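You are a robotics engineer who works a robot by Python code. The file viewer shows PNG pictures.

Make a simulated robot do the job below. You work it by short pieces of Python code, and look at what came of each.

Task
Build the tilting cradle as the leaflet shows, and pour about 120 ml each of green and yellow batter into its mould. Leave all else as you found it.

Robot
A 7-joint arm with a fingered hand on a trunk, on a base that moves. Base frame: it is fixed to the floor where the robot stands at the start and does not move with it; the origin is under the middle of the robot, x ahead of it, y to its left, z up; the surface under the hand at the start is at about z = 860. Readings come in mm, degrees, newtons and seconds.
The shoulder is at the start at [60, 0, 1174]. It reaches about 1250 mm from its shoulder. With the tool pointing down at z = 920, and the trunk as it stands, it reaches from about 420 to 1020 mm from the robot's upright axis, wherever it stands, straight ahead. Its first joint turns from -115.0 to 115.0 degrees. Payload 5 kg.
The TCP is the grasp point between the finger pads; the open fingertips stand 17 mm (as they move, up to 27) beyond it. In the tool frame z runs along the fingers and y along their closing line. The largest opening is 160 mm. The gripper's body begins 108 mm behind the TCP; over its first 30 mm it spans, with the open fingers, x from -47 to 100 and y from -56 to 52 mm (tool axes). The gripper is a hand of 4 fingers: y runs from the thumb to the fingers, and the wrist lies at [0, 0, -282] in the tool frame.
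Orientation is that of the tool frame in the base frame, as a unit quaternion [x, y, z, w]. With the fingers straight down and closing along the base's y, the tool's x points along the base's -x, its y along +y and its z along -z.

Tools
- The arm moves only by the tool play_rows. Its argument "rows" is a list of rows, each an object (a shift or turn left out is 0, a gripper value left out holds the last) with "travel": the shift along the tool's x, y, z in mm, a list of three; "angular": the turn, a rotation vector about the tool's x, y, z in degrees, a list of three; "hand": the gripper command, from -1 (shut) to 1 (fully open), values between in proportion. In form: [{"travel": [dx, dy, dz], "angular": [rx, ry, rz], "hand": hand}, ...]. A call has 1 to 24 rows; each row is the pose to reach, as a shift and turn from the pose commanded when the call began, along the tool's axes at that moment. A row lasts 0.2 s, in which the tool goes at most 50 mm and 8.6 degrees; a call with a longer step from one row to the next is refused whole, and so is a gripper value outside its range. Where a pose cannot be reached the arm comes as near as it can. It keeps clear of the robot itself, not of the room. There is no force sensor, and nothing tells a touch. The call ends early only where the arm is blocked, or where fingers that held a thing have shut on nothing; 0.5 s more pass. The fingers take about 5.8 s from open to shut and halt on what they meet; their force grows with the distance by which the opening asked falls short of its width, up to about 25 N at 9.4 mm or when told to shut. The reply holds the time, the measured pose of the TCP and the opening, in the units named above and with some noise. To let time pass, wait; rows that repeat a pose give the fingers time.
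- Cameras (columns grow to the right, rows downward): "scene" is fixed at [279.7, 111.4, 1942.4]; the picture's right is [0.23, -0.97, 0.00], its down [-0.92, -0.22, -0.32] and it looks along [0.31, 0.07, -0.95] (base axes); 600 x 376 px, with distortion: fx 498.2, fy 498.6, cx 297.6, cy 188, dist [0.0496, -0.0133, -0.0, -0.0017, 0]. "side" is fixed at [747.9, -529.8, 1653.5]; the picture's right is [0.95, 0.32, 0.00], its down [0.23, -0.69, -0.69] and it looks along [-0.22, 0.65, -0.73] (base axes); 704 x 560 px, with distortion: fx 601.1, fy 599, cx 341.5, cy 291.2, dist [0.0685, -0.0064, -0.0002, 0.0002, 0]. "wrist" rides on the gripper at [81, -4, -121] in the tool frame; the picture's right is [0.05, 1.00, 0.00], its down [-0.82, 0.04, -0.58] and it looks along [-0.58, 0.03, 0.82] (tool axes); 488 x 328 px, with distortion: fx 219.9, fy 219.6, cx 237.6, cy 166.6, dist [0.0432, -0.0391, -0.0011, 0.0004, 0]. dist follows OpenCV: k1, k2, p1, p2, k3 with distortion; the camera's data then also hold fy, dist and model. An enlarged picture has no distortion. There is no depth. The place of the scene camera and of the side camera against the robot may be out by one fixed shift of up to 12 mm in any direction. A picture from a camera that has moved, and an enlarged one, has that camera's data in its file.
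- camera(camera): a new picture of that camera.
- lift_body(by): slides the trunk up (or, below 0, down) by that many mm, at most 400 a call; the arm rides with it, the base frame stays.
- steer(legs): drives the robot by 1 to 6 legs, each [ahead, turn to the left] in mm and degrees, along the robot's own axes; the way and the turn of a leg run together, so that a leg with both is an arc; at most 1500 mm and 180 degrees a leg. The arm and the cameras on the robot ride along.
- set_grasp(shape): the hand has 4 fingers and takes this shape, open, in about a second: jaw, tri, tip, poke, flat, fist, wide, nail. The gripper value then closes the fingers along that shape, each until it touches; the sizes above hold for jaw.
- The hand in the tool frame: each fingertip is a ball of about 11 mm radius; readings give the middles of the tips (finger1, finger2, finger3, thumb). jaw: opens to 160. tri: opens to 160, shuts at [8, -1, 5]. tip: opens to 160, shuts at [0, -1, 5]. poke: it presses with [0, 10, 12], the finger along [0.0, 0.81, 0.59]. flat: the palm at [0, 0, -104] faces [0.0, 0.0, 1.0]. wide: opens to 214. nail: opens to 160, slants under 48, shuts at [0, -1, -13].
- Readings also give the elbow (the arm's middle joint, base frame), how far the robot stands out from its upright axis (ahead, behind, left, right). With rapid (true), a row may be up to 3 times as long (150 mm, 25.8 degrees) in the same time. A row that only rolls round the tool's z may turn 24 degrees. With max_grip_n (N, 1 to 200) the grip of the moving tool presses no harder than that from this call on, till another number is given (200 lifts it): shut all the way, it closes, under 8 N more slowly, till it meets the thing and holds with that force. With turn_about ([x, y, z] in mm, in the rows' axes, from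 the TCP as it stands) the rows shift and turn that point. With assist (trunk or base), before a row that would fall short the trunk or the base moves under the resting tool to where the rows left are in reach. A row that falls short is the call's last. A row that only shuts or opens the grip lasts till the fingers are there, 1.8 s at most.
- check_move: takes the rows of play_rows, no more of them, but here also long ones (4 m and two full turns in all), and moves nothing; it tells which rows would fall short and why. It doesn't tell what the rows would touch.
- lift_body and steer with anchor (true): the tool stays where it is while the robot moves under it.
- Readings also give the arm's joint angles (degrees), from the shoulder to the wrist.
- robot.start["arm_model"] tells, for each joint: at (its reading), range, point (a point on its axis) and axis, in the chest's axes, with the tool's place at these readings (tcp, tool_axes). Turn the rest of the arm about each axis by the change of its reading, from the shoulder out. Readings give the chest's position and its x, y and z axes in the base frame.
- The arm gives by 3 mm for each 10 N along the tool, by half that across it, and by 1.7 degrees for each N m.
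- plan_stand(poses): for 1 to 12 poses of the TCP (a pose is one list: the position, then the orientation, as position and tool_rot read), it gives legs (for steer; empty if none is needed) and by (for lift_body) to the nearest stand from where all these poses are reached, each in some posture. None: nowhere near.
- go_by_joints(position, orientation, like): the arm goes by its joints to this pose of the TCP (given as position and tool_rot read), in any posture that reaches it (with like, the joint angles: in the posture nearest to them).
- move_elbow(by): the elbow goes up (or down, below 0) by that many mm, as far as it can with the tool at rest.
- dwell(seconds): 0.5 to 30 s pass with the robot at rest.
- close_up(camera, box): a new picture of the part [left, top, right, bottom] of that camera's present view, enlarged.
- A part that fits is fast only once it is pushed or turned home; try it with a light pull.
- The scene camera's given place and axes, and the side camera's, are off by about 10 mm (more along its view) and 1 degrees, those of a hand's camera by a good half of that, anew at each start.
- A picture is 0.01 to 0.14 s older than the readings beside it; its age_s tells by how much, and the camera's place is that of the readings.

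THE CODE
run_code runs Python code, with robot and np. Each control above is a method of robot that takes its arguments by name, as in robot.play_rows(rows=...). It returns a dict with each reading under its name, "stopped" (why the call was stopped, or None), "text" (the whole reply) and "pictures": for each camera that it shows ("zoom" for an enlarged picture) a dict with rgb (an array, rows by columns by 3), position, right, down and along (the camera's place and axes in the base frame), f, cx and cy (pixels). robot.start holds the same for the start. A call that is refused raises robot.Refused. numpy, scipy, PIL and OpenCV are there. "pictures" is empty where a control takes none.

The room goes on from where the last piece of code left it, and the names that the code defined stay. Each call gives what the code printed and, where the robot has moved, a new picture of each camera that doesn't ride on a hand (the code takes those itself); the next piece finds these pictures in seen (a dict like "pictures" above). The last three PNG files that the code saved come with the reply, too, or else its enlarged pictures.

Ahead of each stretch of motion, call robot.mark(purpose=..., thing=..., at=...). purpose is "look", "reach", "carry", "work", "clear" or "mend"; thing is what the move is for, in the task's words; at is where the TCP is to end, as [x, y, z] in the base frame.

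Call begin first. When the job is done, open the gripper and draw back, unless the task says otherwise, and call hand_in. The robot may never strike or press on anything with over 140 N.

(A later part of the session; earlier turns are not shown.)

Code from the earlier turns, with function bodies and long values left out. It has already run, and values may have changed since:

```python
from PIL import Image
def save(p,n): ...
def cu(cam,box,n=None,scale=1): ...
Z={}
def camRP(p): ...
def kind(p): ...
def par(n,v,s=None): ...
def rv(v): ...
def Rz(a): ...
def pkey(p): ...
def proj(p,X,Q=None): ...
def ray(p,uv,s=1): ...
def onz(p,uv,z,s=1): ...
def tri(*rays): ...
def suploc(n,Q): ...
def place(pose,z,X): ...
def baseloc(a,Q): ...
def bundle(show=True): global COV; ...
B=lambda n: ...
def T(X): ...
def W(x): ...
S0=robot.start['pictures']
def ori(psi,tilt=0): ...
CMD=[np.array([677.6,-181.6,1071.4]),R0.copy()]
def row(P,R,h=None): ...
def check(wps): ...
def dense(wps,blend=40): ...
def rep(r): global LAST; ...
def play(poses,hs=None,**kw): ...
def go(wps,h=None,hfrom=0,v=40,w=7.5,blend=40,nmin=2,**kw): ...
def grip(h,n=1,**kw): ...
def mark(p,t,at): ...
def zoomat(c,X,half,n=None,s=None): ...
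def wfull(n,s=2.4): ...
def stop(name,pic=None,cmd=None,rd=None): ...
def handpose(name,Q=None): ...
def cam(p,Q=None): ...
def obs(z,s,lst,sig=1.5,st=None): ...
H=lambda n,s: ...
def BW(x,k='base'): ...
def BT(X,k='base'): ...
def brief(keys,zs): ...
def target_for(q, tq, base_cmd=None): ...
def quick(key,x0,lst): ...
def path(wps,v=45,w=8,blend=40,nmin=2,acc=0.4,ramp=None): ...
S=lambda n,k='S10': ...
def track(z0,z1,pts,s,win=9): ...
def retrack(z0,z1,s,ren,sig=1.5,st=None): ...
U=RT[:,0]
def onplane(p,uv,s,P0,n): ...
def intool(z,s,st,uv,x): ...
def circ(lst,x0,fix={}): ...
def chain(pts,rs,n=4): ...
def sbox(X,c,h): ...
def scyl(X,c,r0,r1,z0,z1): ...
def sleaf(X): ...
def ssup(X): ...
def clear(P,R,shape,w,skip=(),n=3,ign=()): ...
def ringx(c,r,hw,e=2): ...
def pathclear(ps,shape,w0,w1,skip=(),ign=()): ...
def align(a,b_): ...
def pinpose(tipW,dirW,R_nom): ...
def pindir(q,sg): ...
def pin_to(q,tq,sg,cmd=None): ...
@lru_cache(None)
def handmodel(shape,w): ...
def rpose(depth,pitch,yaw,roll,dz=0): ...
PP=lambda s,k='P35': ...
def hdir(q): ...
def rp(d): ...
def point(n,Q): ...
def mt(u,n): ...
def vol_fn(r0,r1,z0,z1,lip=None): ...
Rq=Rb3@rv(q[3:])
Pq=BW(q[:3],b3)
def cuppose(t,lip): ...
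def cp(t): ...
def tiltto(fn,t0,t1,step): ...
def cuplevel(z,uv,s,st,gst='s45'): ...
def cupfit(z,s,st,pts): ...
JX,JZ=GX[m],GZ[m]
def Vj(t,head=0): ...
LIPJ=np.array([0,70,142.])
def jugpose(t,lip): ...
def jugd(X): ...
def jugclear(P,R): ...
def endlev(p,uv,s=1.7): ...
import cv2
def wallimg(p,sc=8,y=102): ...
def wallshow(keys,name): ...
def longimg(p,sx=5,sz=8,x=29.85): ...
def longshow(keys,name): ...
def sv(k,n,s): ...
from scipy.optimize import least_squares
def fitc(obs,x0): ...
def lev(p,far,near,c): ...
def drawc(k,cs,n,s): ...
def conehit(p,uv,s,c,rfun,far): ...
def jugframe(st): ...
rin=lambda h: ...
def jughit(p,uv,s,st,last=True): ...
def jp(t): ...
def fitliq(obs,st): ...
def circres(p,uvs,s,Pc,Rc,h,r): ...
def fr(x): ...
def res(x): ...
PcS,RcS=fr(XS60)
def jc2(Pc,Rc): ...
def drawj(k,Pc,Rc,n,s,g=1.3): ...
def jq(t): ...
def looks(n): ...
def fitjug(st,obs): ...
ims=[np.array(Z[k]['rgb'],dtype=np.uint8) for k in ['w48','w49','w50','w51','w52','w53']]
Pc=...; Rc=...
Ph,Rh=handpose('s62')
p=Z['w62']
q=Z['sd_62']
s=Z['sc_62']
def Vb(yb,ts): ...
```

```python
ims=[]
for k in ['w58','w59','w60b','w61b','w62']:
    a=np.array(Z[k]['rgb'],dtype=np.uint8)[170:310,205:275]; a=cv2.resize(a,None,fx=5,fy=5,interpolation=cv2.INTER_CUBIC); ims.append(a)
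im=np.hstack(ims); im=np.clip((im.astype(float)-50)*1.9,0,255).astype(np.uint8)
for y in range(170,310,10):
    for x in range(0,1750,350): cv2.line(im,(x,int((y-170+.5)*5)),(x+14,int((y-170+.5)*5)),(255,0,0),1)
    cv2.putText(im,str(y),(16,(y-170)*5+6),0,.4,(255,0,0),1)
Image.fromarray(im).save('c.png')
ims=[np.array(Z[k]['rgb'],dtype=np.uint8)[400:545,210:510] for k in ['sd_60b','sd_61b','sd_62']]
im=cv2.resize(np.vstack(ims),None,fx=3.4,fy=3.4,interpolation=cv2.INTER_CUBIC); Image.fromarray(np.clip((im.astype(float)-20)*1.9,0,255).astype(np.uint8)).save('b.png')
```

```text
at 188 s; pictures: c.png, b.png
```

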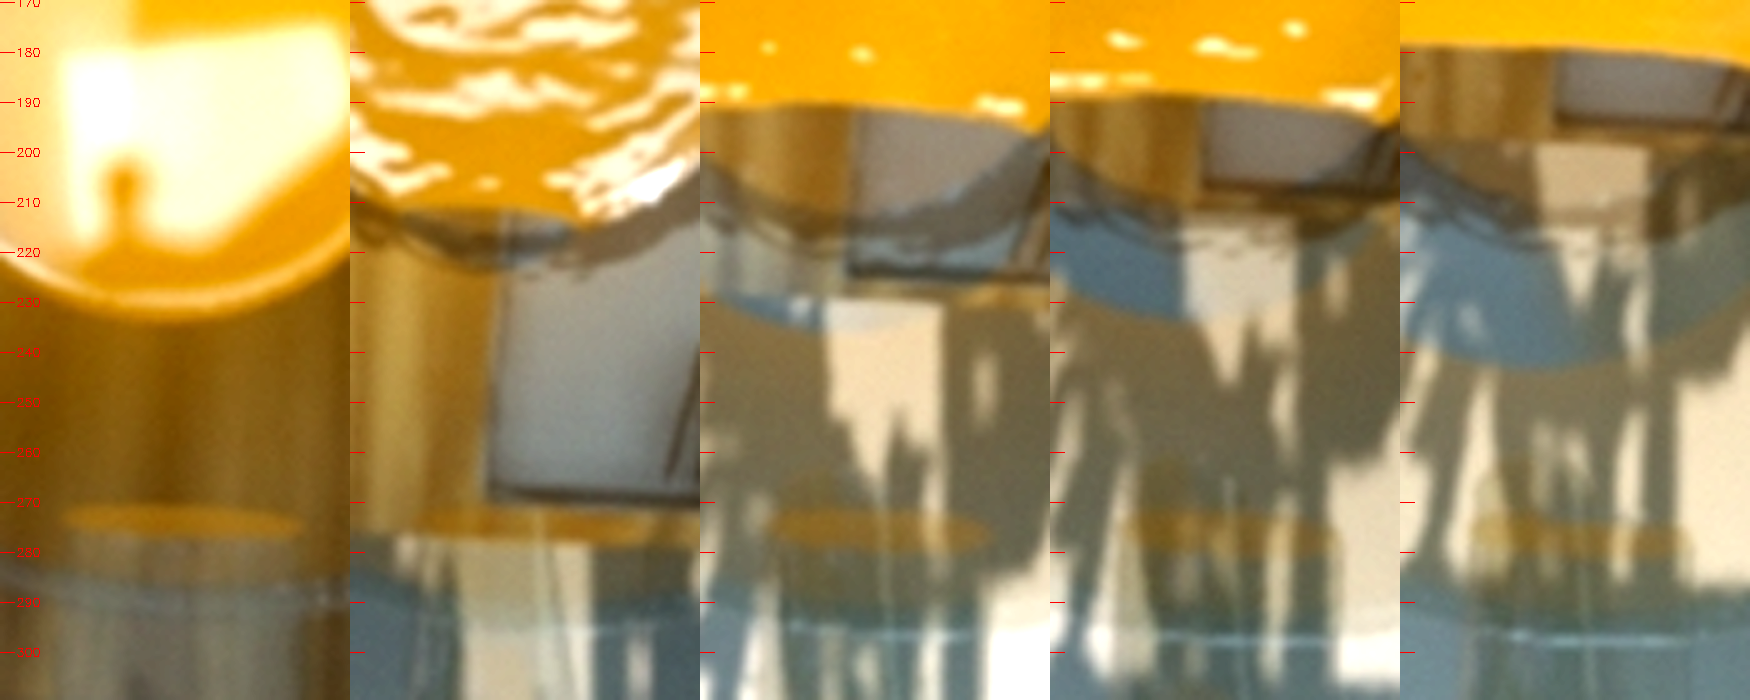

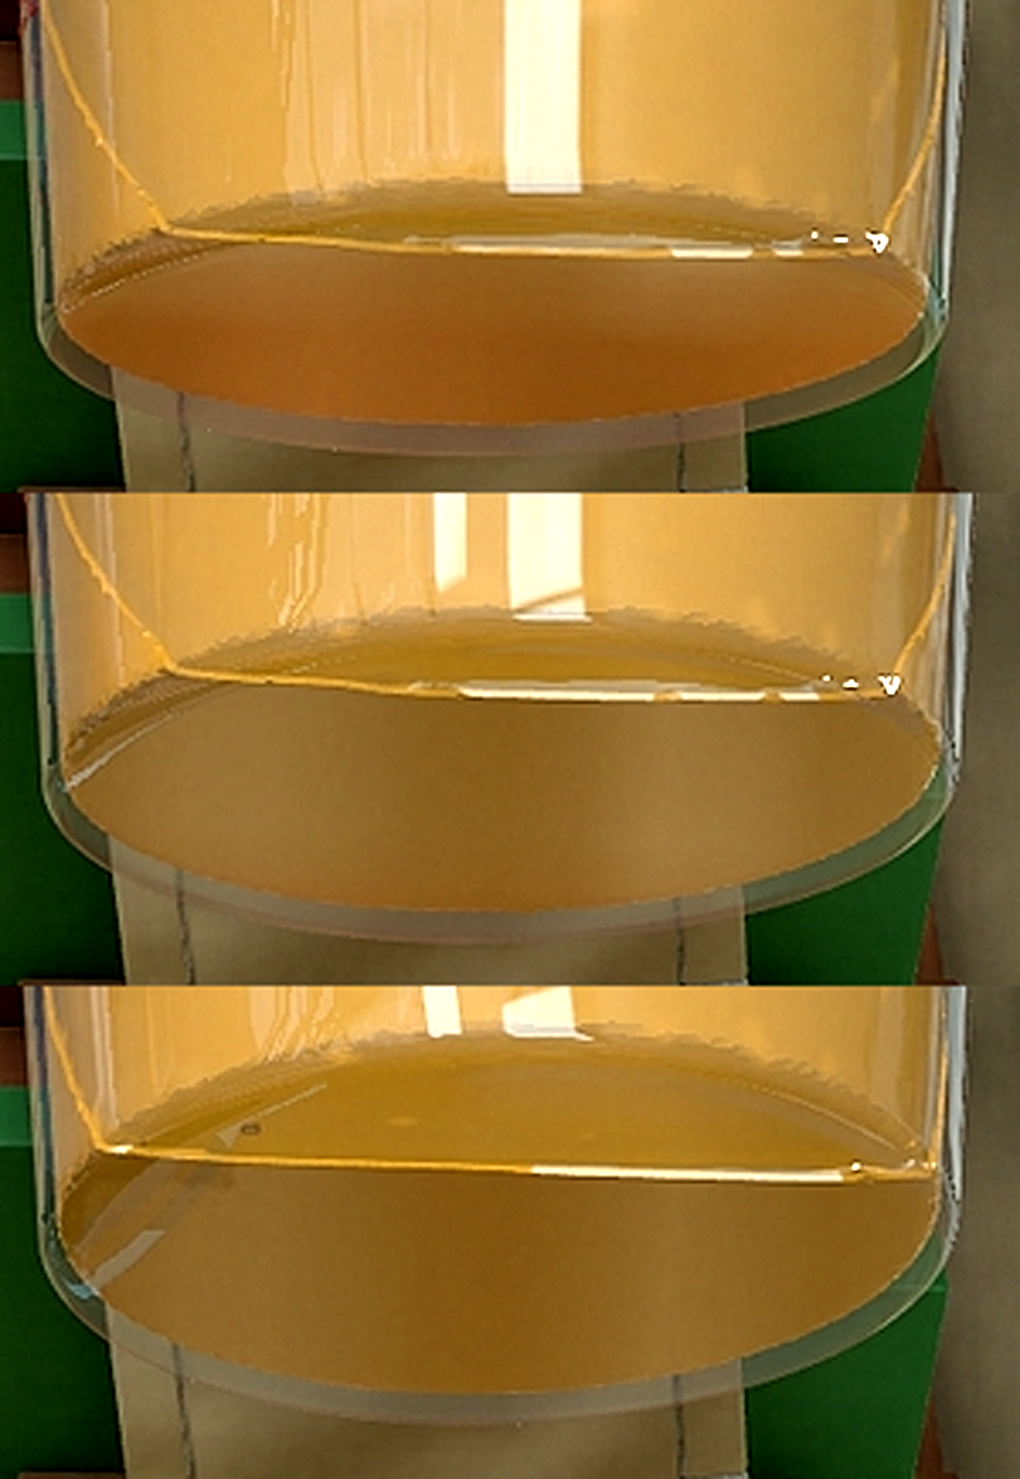

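```python
import time
def backrow(p):
    a=np.array(p['rgb'],dtype=float)[:,240:252].mean(1); c=a[:,0]-a[:,2]; g=-np.gradient(c); g[:140]=0; g[200:]=0
    i=np.where(g>0.6*g.max())[0][-1]; i=i-3+g[i-3:i+1].argmax(); w=np.clip(g[i-2:i+3],0,None); return (w*np.arange(i-2,i+3)).sum()/w.sum()
b62=backrow(Z['w62']); print(backrow(Z['w60b']),backrow(Z['w61b']),b62)
from scipy.interpolate import RegularGridInterpolator as RGI
ybs=np.arange(-16,17,4.); tss=np.arange(60,75,2.); VI=RGI((ybs,tss),[[Vb(y,t) for t in tss] for y in ybs],bounds_error=False,fill_value=None)
TC=[65.5]; PL=[]
def meas():
    r=robot.camera(camera='wrist'); p=r['pictures']['wrist']; yb=-11.6+(b62-backrow(p))*1.06; ts=62.8+TC[0]-65.5
    v=float(VI([yb,ts])[0]); hd=(69-yb)*np.sin(np.radians(ts))-138.8*np.cos(np.radians(ts)); PL.append(p)
    print('t',r.get('t'),'cmd',TC[0],'yb %.1f V %.0f head %.1f'%(yb,v,hd)); return v
def tiltj(t1,n):
    play([jq(t)[:2] for t in np.linspace(TC[0],t1,n+1)[1:]]); TC[0]=t1
def back():
    ts=TC[0]-np.array([2,5,9,13,16.5,19,20]); play([jq(t)[:2] for t in ts]); TC[0]=ts[-1]
Pb,Rb=jugframe('s62'); Pcm,Rcm=CMD
def jtrue(P,R): dR=R@Rcm.T; return P+dR@(Pb-Pcm),dR@Rb
print([(t,jc2(*jtrue(*jq(t)[:2]))[0]) for t in (45,48,52,56,60,65,70)])
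v=meas(); done=False
if v>185:
    tiltj(68.5,10)
    for i in range(3):
        v=meas()
        if v<177: break
if v<177: back(); done=True
print('done',done); looks(63)
```

```text
191.06647807637907 189.15525277877376 179.12641815235006
[(45, (9.4, 'mould')), (48, (9.4, 'mould')), (52, (9.6, 'mould')), (56, (7.0, 'mould')), (60, (11.2, 'mould')), (65, (14.1, 'mould')), (70, (16.3, 'mould'))]
t None cmd 65.5 yb -11.3 V 291 head 8.0
t 193.4 stop None T [ -10.45  -90.88 1075.2 ] err(base) [-1.62 -0.66 -0.13] [ 0.16  0.1  -0.14] w 102.1 
  j [-36.8, 33.9, 8.4, 93.6, -32.1, 71.0, 43.4] tips [[29.8, 59.3, 5.2], [-0.1, 63.6, 6.6], [-29.7, 59.5, 7.2], [0.0, -66.2, 3.2]] trunk [-529.0, 461.0]
t None cmd 68.5 yb -6.4 V 280 head 11.9
t None cmd 68.5 yb -7.3 V 290 head 12.7
t None cmd 68.5 yb -7.2 V 289 head 12.6
done False
stop s63 read-cmd [-1.62 -0.66 -0.13] pic-cmd [-1.07  1.04  0.55] [ 0.19  0.28 -0.26]
at 195 s; pictures: scene, side, w63.png, sd_63.png, sc_63.png
```

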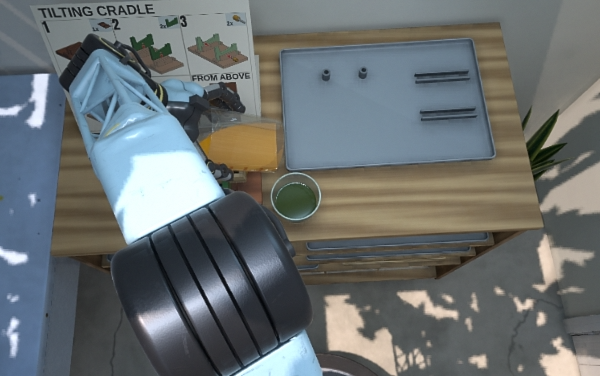

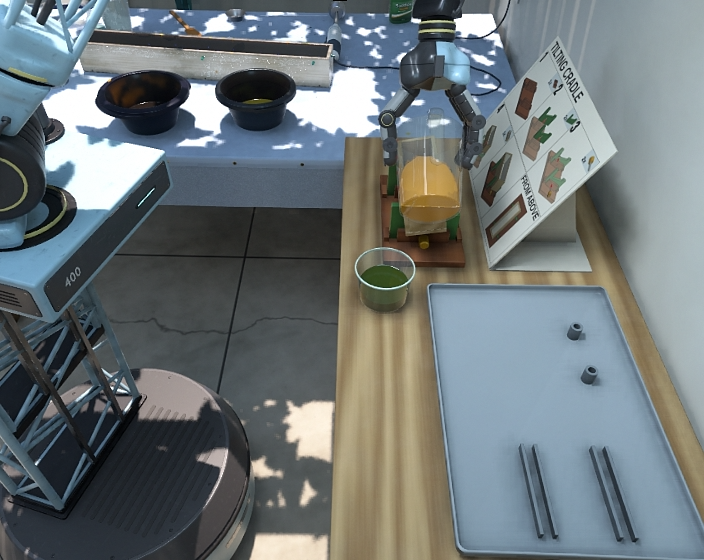

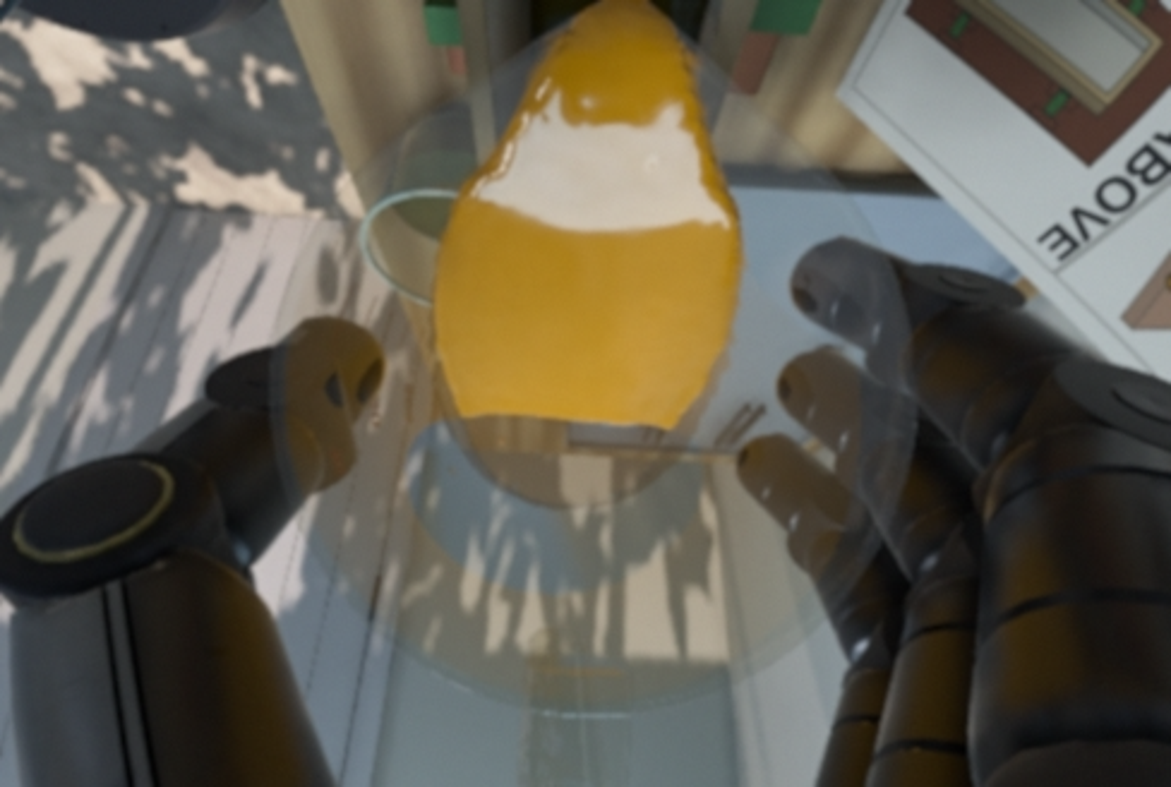

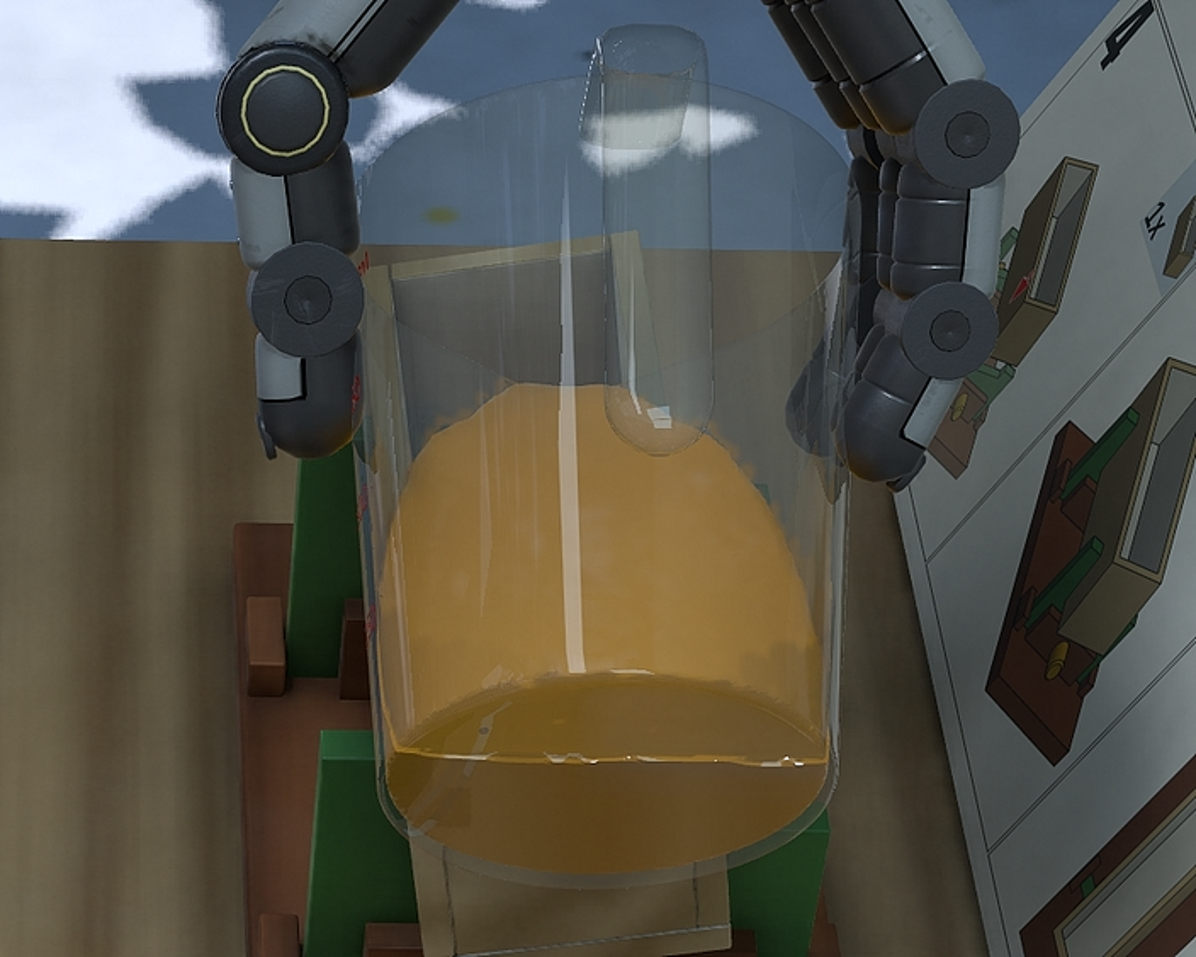

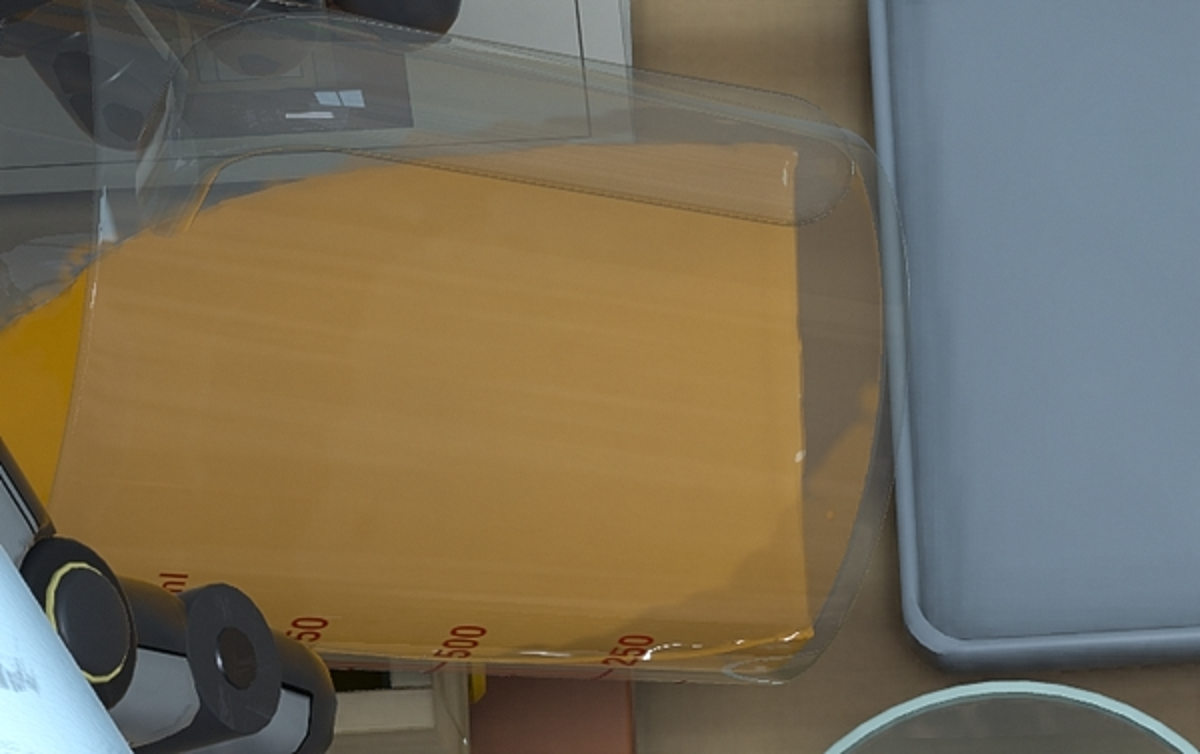

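```python
Pc,Rc=fitjug('s63',[('sd_63',[(600,889),(385,812),(826,810)],1.7,'foot'),('sd_63',[(600,875),(386,775),(826,770),(600,673)],1.7,'floor'),('sd_63',[(565,78),(450,107),(800,121)],1.7,'rim'),('sc_63',[(910,300),(880,535)],2,'foot'),('sc_63',[(883,320)],2,'floor'),('w63',[(590,716),(268,390),(918,400)],2.4,'rim')])
p=Z['w63']; q=Z['sd_63']; s=Z['sc_63']
fitliq([(p,(463,190),2.4,1),(p,(733,200),2.4,1),(p,(565,421),2.4,1),(q,(415,467),1.7,1),(q,(751,485),1.7,1),(q,(470,417),1.7,1),(q,(680,420),1.7,1),(q,(610,761),1.7,0),(s,(802,380),2,1),(s,(300,179),2,1),(s,(110,250),2,1)],'s63')
ims=[cv2.resize(np.array(x['rgb'],dtype=np.uint8)[0:230,170:330],None,fx=2,fy=2,interpolation=cv2.INTER_CUBIC) for x in [Z['w62']]+PL+[Z['w63']]]
Image.fromarray(np.vstack([np.hstack(ims[:3]),np.hstack(ims[3:6])])).save('c.png')
print(T(Pc+Rc@LIPJ),proj(S0['scene'],Pc+Rc@LIPJ),proj(S0['scene'],W([-10,-25,940])))
```

```text
[ 0.34 -0.1   0.29  0.12] [-0.5  1.1  0.5 -1.1 -0.2  0.8  0.5 -0.5 -0.8  0.   0.6  0.5 -0.4 -0.2  0.1  1.3  0.1 -0.   0.1] tilt 65.0 lip [  -9.34  -25.87 1030.95] [(15.2, 'mould'), (60.8, 'cup')]
(463, 190) [-31.1  46.5 116.8] [ -40.9  -58.5 1041.4]
(733, 200) [ 31.2  46.7 120.8] [  21.5  -55.  1042.7]
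(565, 421) [ -1.5 -10.    3. ] [ -11.8 -185.6 1044.8]
(415, 467) [-37.8  39.9 103.4] [ -47.6  -73.4 1041.7]
(751, 485) [41.  36.2 98.2] [  31.1  -79.9 1042.7]
(470, 417) [-23.4  51.3 124.2] [ -33.1  -49.8 1040.1]
(680, 420) [ 26.9  49.5 123.5] [  17.1  -51.3 1041.3]
(610, 761) [ 0.1 -6.4  3. ] [ -10.1 -184.1 1041.5]
(802, 380) [  0.4 -11.4   3. ] [  -9.8 -186.2 1046. ]
(300, 179) [45.8 27.9 83. ] [  35.9  -97.3 1043.8]
(110, 250) [ 34.4  43.8 113.7] [  24.6  -62.7 1042.3]
surface tilt 64.0 vol 289.3 head 9.9 res [-0.5  1.   0.5 -0.5  0.6 -1.6 -0.3 -2.8  1.7  1.4  0.6] lip [  -9.7  -25.9 1030.5]
[  -9.34  -25.87 1030.95] [[195.22 152.09]] [[203.48 168.86]]
at 195 s; pictures: c.png
```

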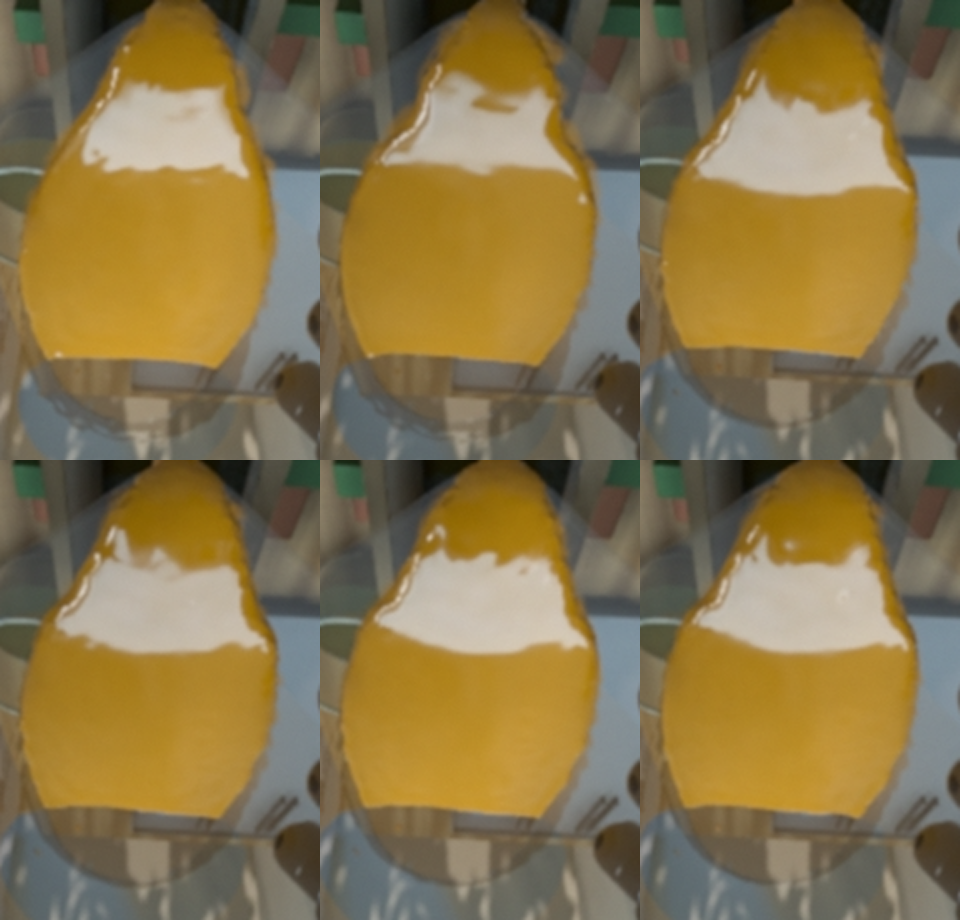

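```python
tiltj(73,12)
def looks(n):
    Z['sd_%d'%n]=zoomat('side',W([0,-60,1030]),80,'sd_%d.png'%n)
    Z['sc_%d'%n]=zoomat('scene',W([0,-115,1020]),62,'sc_%d.png'%n)
    Z['w%d'%n]=wfull('w%d.png'%n); stop('s%d'%n,Z['w%d'%n]); Z['w%d'%n]['stop']='s%d'%n
v=meas()
if v<177: back(); print('tilted back')
looks(64)
```

```text
t 200.9 stop None T [  -9.63  -86.43 1075.1 ] err(base) [-0.76 -0.68 -0.78] [ 0.08  0.05 -0.2 ] w 102.1 
  j [-38.5, 35.7, 8.7, 92.0, -35.4, 74.8, 46.2] tips [[29.8, 59.3, 5.2], [-0.1, 63.6, 6.6], [-29.7, 59.5, 7.2], [0.0, -66.2, 3.2]] trunk [-529.0, 461.0]
t None cmd 73 yb 2.3 V 245 head 16.0
stop s64 read-cmd [-0.76 -0.68 -0.78] pic-cmd [-0.73 -0.54  0.02] [ 0.01  0.13 -0.28]
at 202 s; pictures: scene, side, sd_64.png, sc_64.png, w64.png
```

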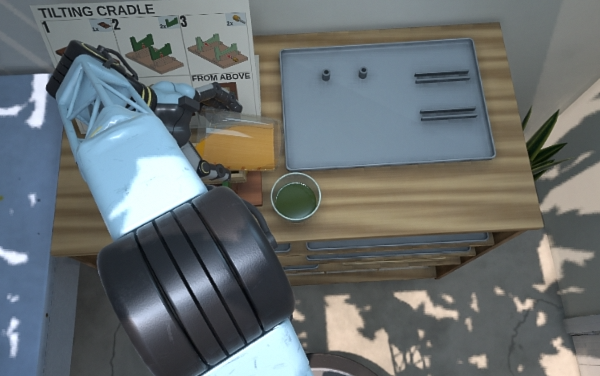

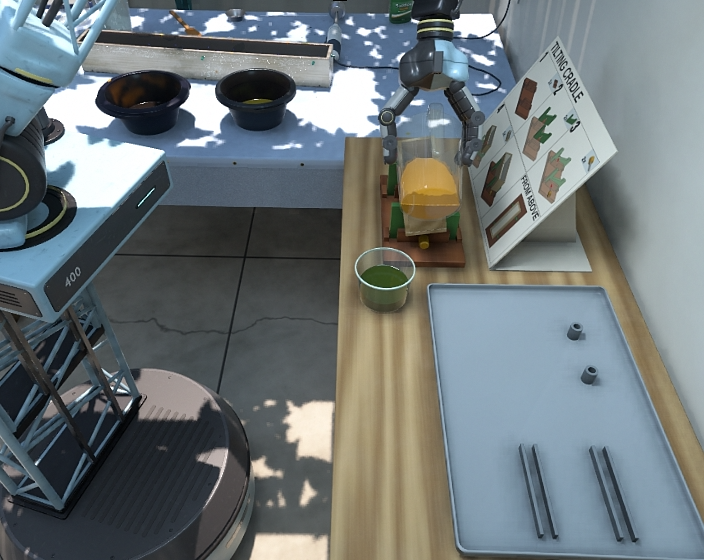

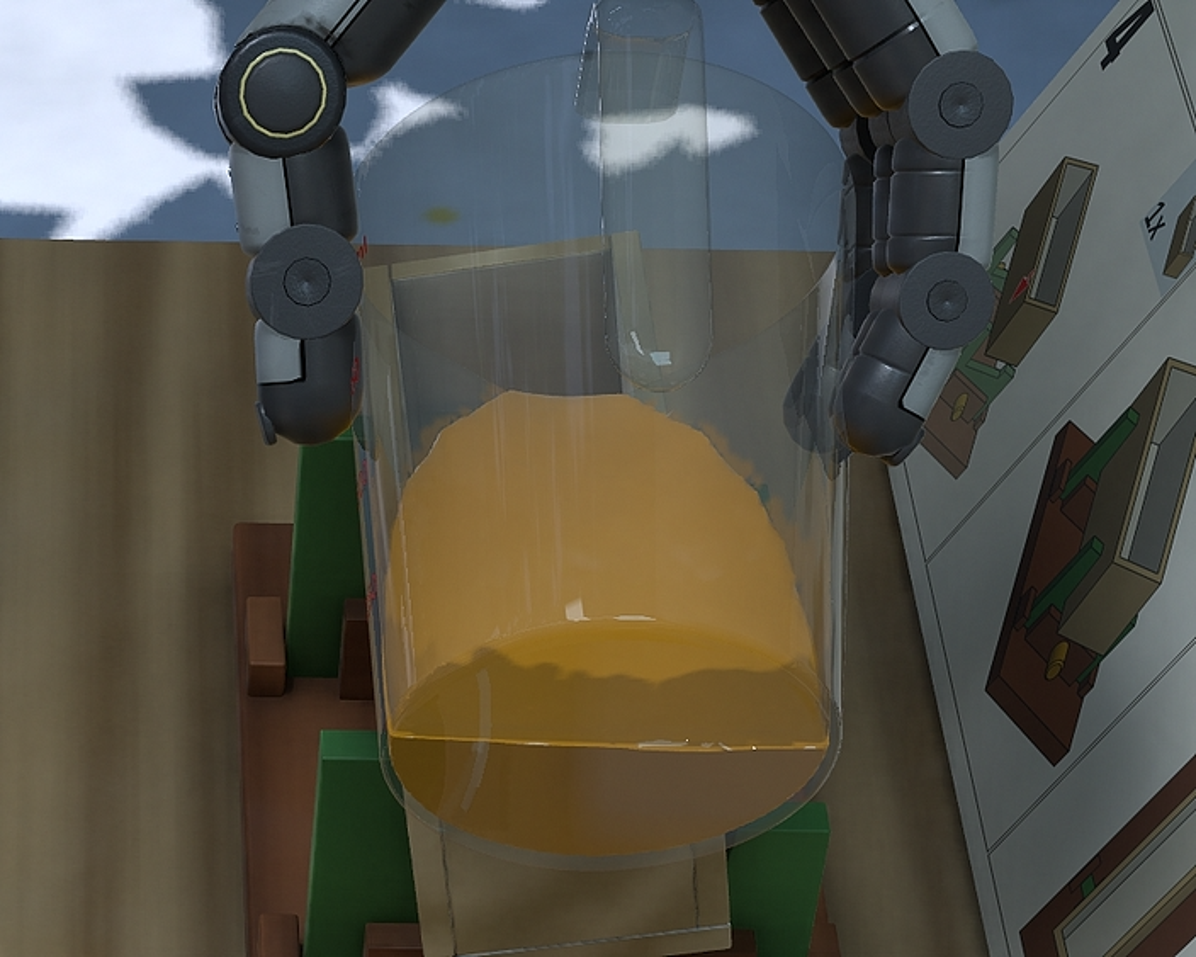

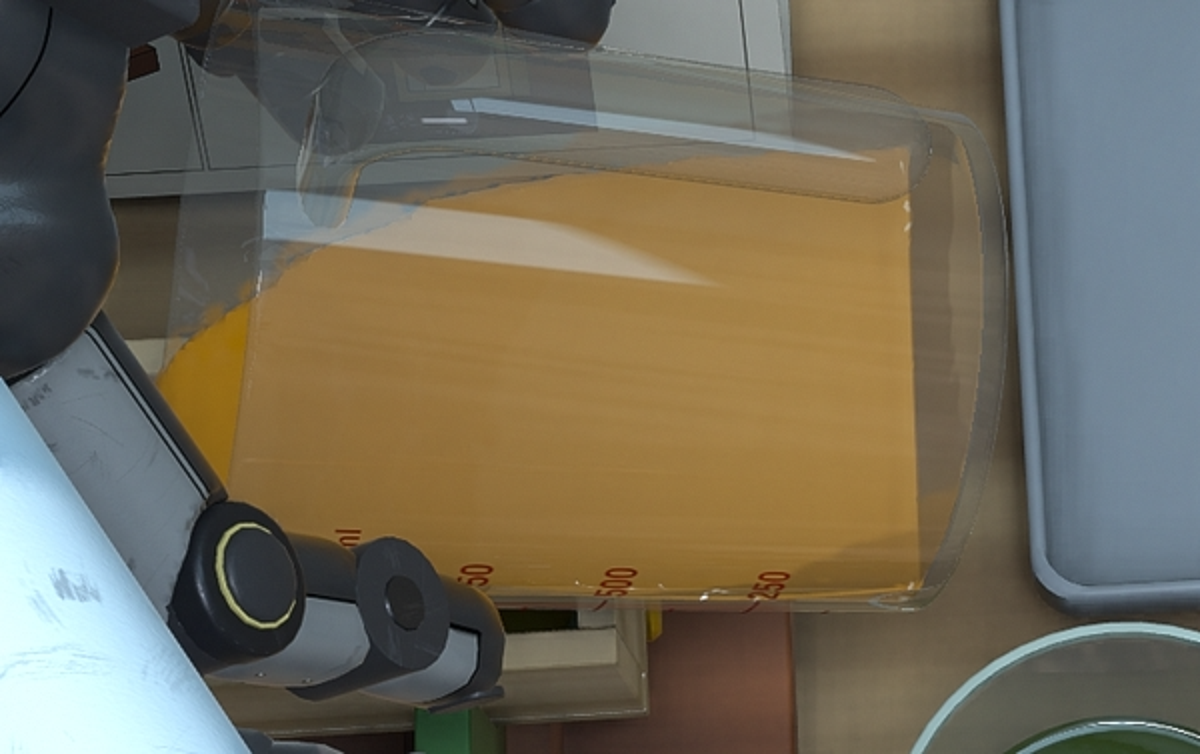

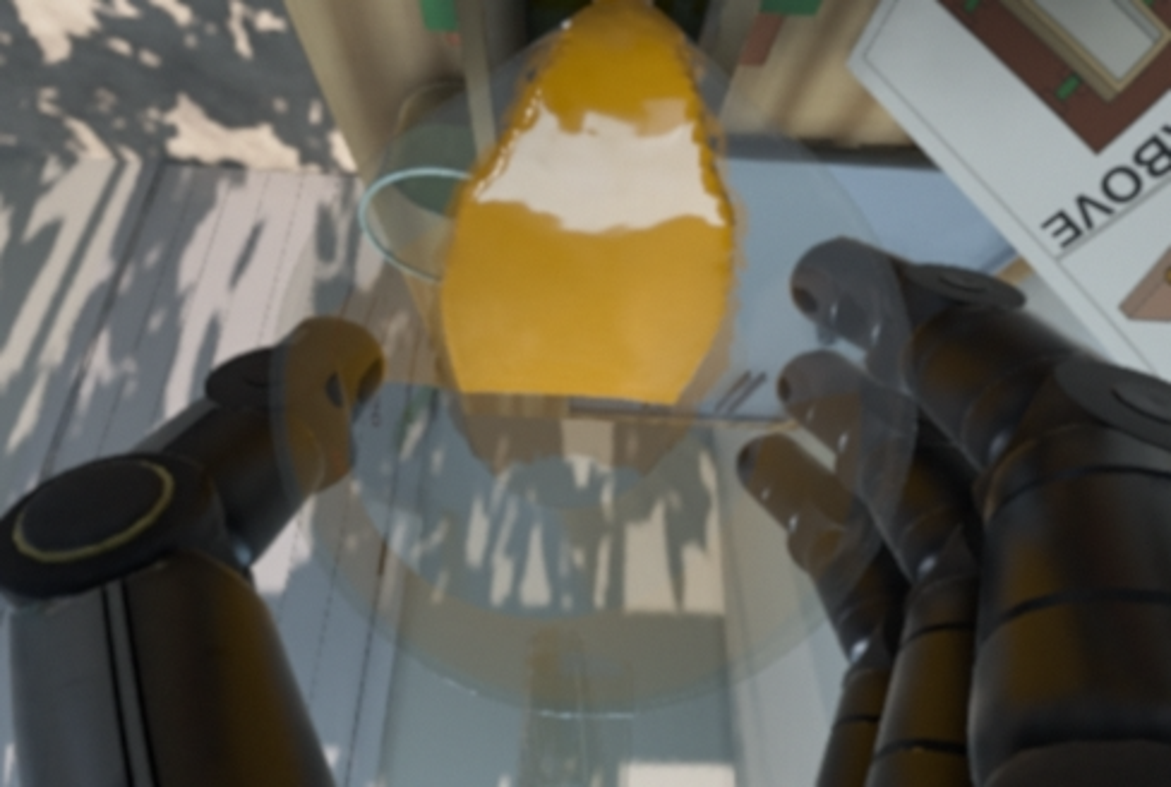

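```python
Pc,Rc=fitjug('s64',[('sd_64',[(600,871),(388,778),(830,778)],1.7,'foot'),('sd_64',[(600,857),(389,738),(829,735),(600,623)],1.7,'floor'),('sd_64',[(565,56),(450,89),(800,108)],1.7,'rim'),('sc_64',[(1007,270),(978,500)],2,'foot'),('sc_64',[(983,290)],2,'floor'),('w64',[(590,716),(268,390),(918,400)],2.4,'rim')])
p=Z['w64']; q=Z['sd_64']; s=Z['sc_64']
fitliq([(p,(467,190),2.4,1),(p,(728,200),2.4,1),(p,(565,397),2.4,1),(q,(418,467),1.7,1),(q,(747,485),1.7,1),(q,(470,415),1.7,1),(q,(680,422),1.7,1),(q,(610,746),1.7,0),(s,(914,380),2,1),(s,(500,186),2,1),(s,(300,262),2,1)],'s64')
print('backrow',backrow(PL[-1]),backrow(p),'s63',backrow(Z['w63']))
for nm,b in (('62',b62),('63',backrow(Z['w63'])),('64',backrow(p))):
    yb=-11.6+(b62-b)*1.06; print(nm,yb,[(yf,round(Vb(yb,np.degrees(np.arctan2(120.7,yf-yb))))) for yf in (49.5,50.4,51.5)])
for yb in (4,6,8,10,12,14): print(yb,round(np.degrees(np.arctan2(120.7,50.4-yb)),1),round(Vb(yb,np.degrees(np.arctan2(120.7,50.4-yb)))))
```

```text
[0.27 0.89 0.4  0.37] [-0.1  1.7  0.9 -0.8 -0.2  1.1  0.4 -0.6 -0.6  0.3  0.7  0.1 -0.3 -0.4 -0.4  0.8  0.1  0.3  0.1] tilt 69.4 lip [  -9.13  -24.36 1026.41] [(17.5, 'mould'), (62.4, 'sup')]
(467, 190) [-30.3  46.9 115.9] [ -39.9  -57.9 1038.4]
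(728, 200) [ 30.4  47.1 119.6] [  20.9  -54.7 1039.3]
(565, 397) [-2.1  0.8  3. ] [ -12.1 -179.9 1042.5]
(418, 467) [-37.1  40.7 104.1] [ -46.7  -71.1 1040.2]
(747, 485) [40.1 37.1 98.4] [  30.5  -78.  1041.4]
(470, 415) [-23.2  51.6 127.3] [ -32.7  -45.6 1037.9]
(680, 422) [ 27.1  49.5 125. ] [  17.6  -48.7 1039. ]
(610, 746) [0.2 1.  3. ] [  -9.9 -179.9 1042.4]
(914, 380) [-3.6 -0.1  3. ] [ -13.7 -180.3 1043.4]
(500, 186) [44.5 29.6 80.5] [  34.8  -97.5 1042.2]
(300, 262) [ 31.1  46.6 118.2] [  21.5  -56.2 1039.3]
surface tilt 68.1 vol 236.7 head 12.0 res [-1.1  0.1 -0.6  0.3  1.4 -1.2 -0.1 -0.7  0.3  1.7  0. ] lip [  -9.4  -25.6 1025.7]
backrow 166.01335207308503 164.726869238648 s63 174.99839021249196
62 -11.6 [(49.5, 299), (50.4, 294), (51.5, 287)]
63 -7.2242903837504135 [(49.5, 274), (50.4, 269), (51.5, 262)]
64 3.663521848524187 [(49.5, 213), (50.4, 208), (51.5, 202)]
4 69.0 206
6 69.8 195
8 70.6 184
10 71.5 174
12 72.4 163
14 73.2 153
at 202 s; pictures: none, as the robot has not moved
```

```python
def wallshow2(keys,name):
    ims=[]
    for k in keys:
        im,xs,zs=wallimg(Z[k],12); m=(zs<45)&(zs>10); im=im[m][:,(xs>-34)&(xs<-6)].astype(float)
        ref=np.median(im[:120,80:200].reshape(-1,3),0); im=np.clip((im/ref-1)*420+140,0,255).astype(np.uint8).copy()
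        for z in range(12,45,2):
            y=int((45-z)*12); cv2.line(im,(0,y),(15,y),(255,0,0),1); cv2.putText(im,str(z),(17,y+4),0,.4,(255,0,0),1)
        ims.append(im)
    Image.fromarray(np.hstack(ims)).save(name)
wallshow2(['sd_57','sd_61b','sd_62','sd_63','sd_64'],'wall.png')
```

```text
at 202 s; pictures: wall.png
```

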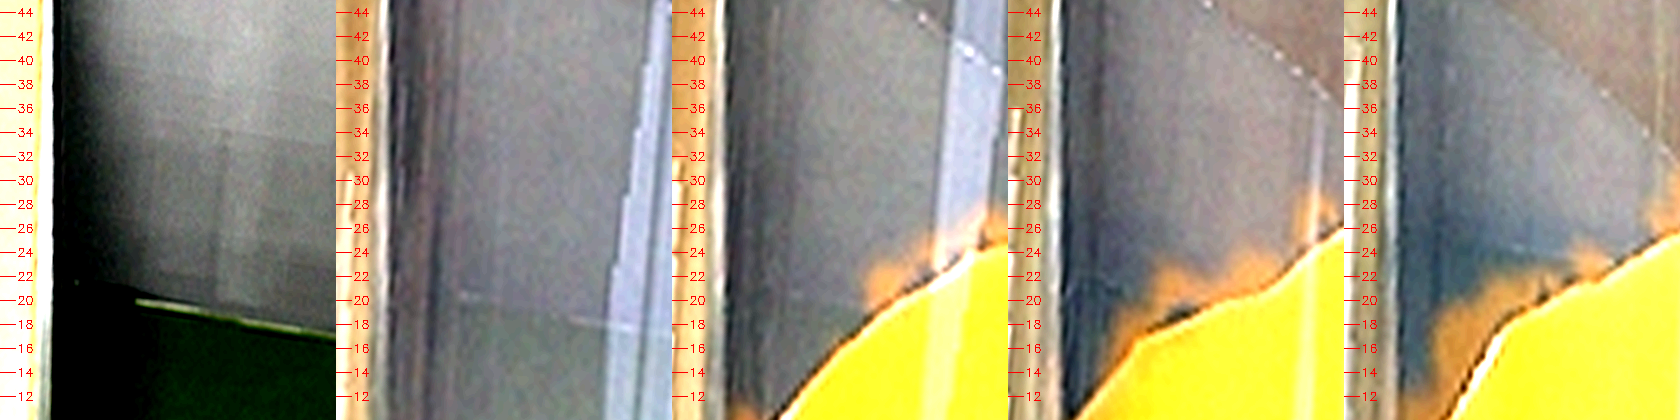

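```python
cornerX=Pq+Rq@[-12,102,26]
def corner(n): Z['cn_%s'%n]=zoomat('side',cornerX,58)
corner('65a'); v=meas()
tiltj(73.7,3)
corner('65'); looks(65)
print(backrow(Z['w65']))
```

```text
t None cmd 73 yb 4.5 V 219 head 13.9
t 206.4 stop None T [  -9.05  -85.87 1076.  ] err(base) [-0.17 -0.61 -0.11] [ 0.24  0.17 -0.2 ] w 101.5 
  j [-38.7, 35.9, 8.6, 91.7, -35.6, 75.2, 46.2] tips [[29.8, 59.3, 5.2], [-0.1, 63.6, 6.6], [-30.1, 61.1, 6.0], [0.0, -65.2, 2.9]] trunk [-529.0, 461.0]
stop s65 read-cmd [-0.17 -0.61 -0.11] pic-cmd [-0.49  0.28  1.19] [ 0.09  0.27 -0.23]
162.050787528126
at 208 s; pictures: scene, side, sd_65.png, sc_65.png, w65.png
```

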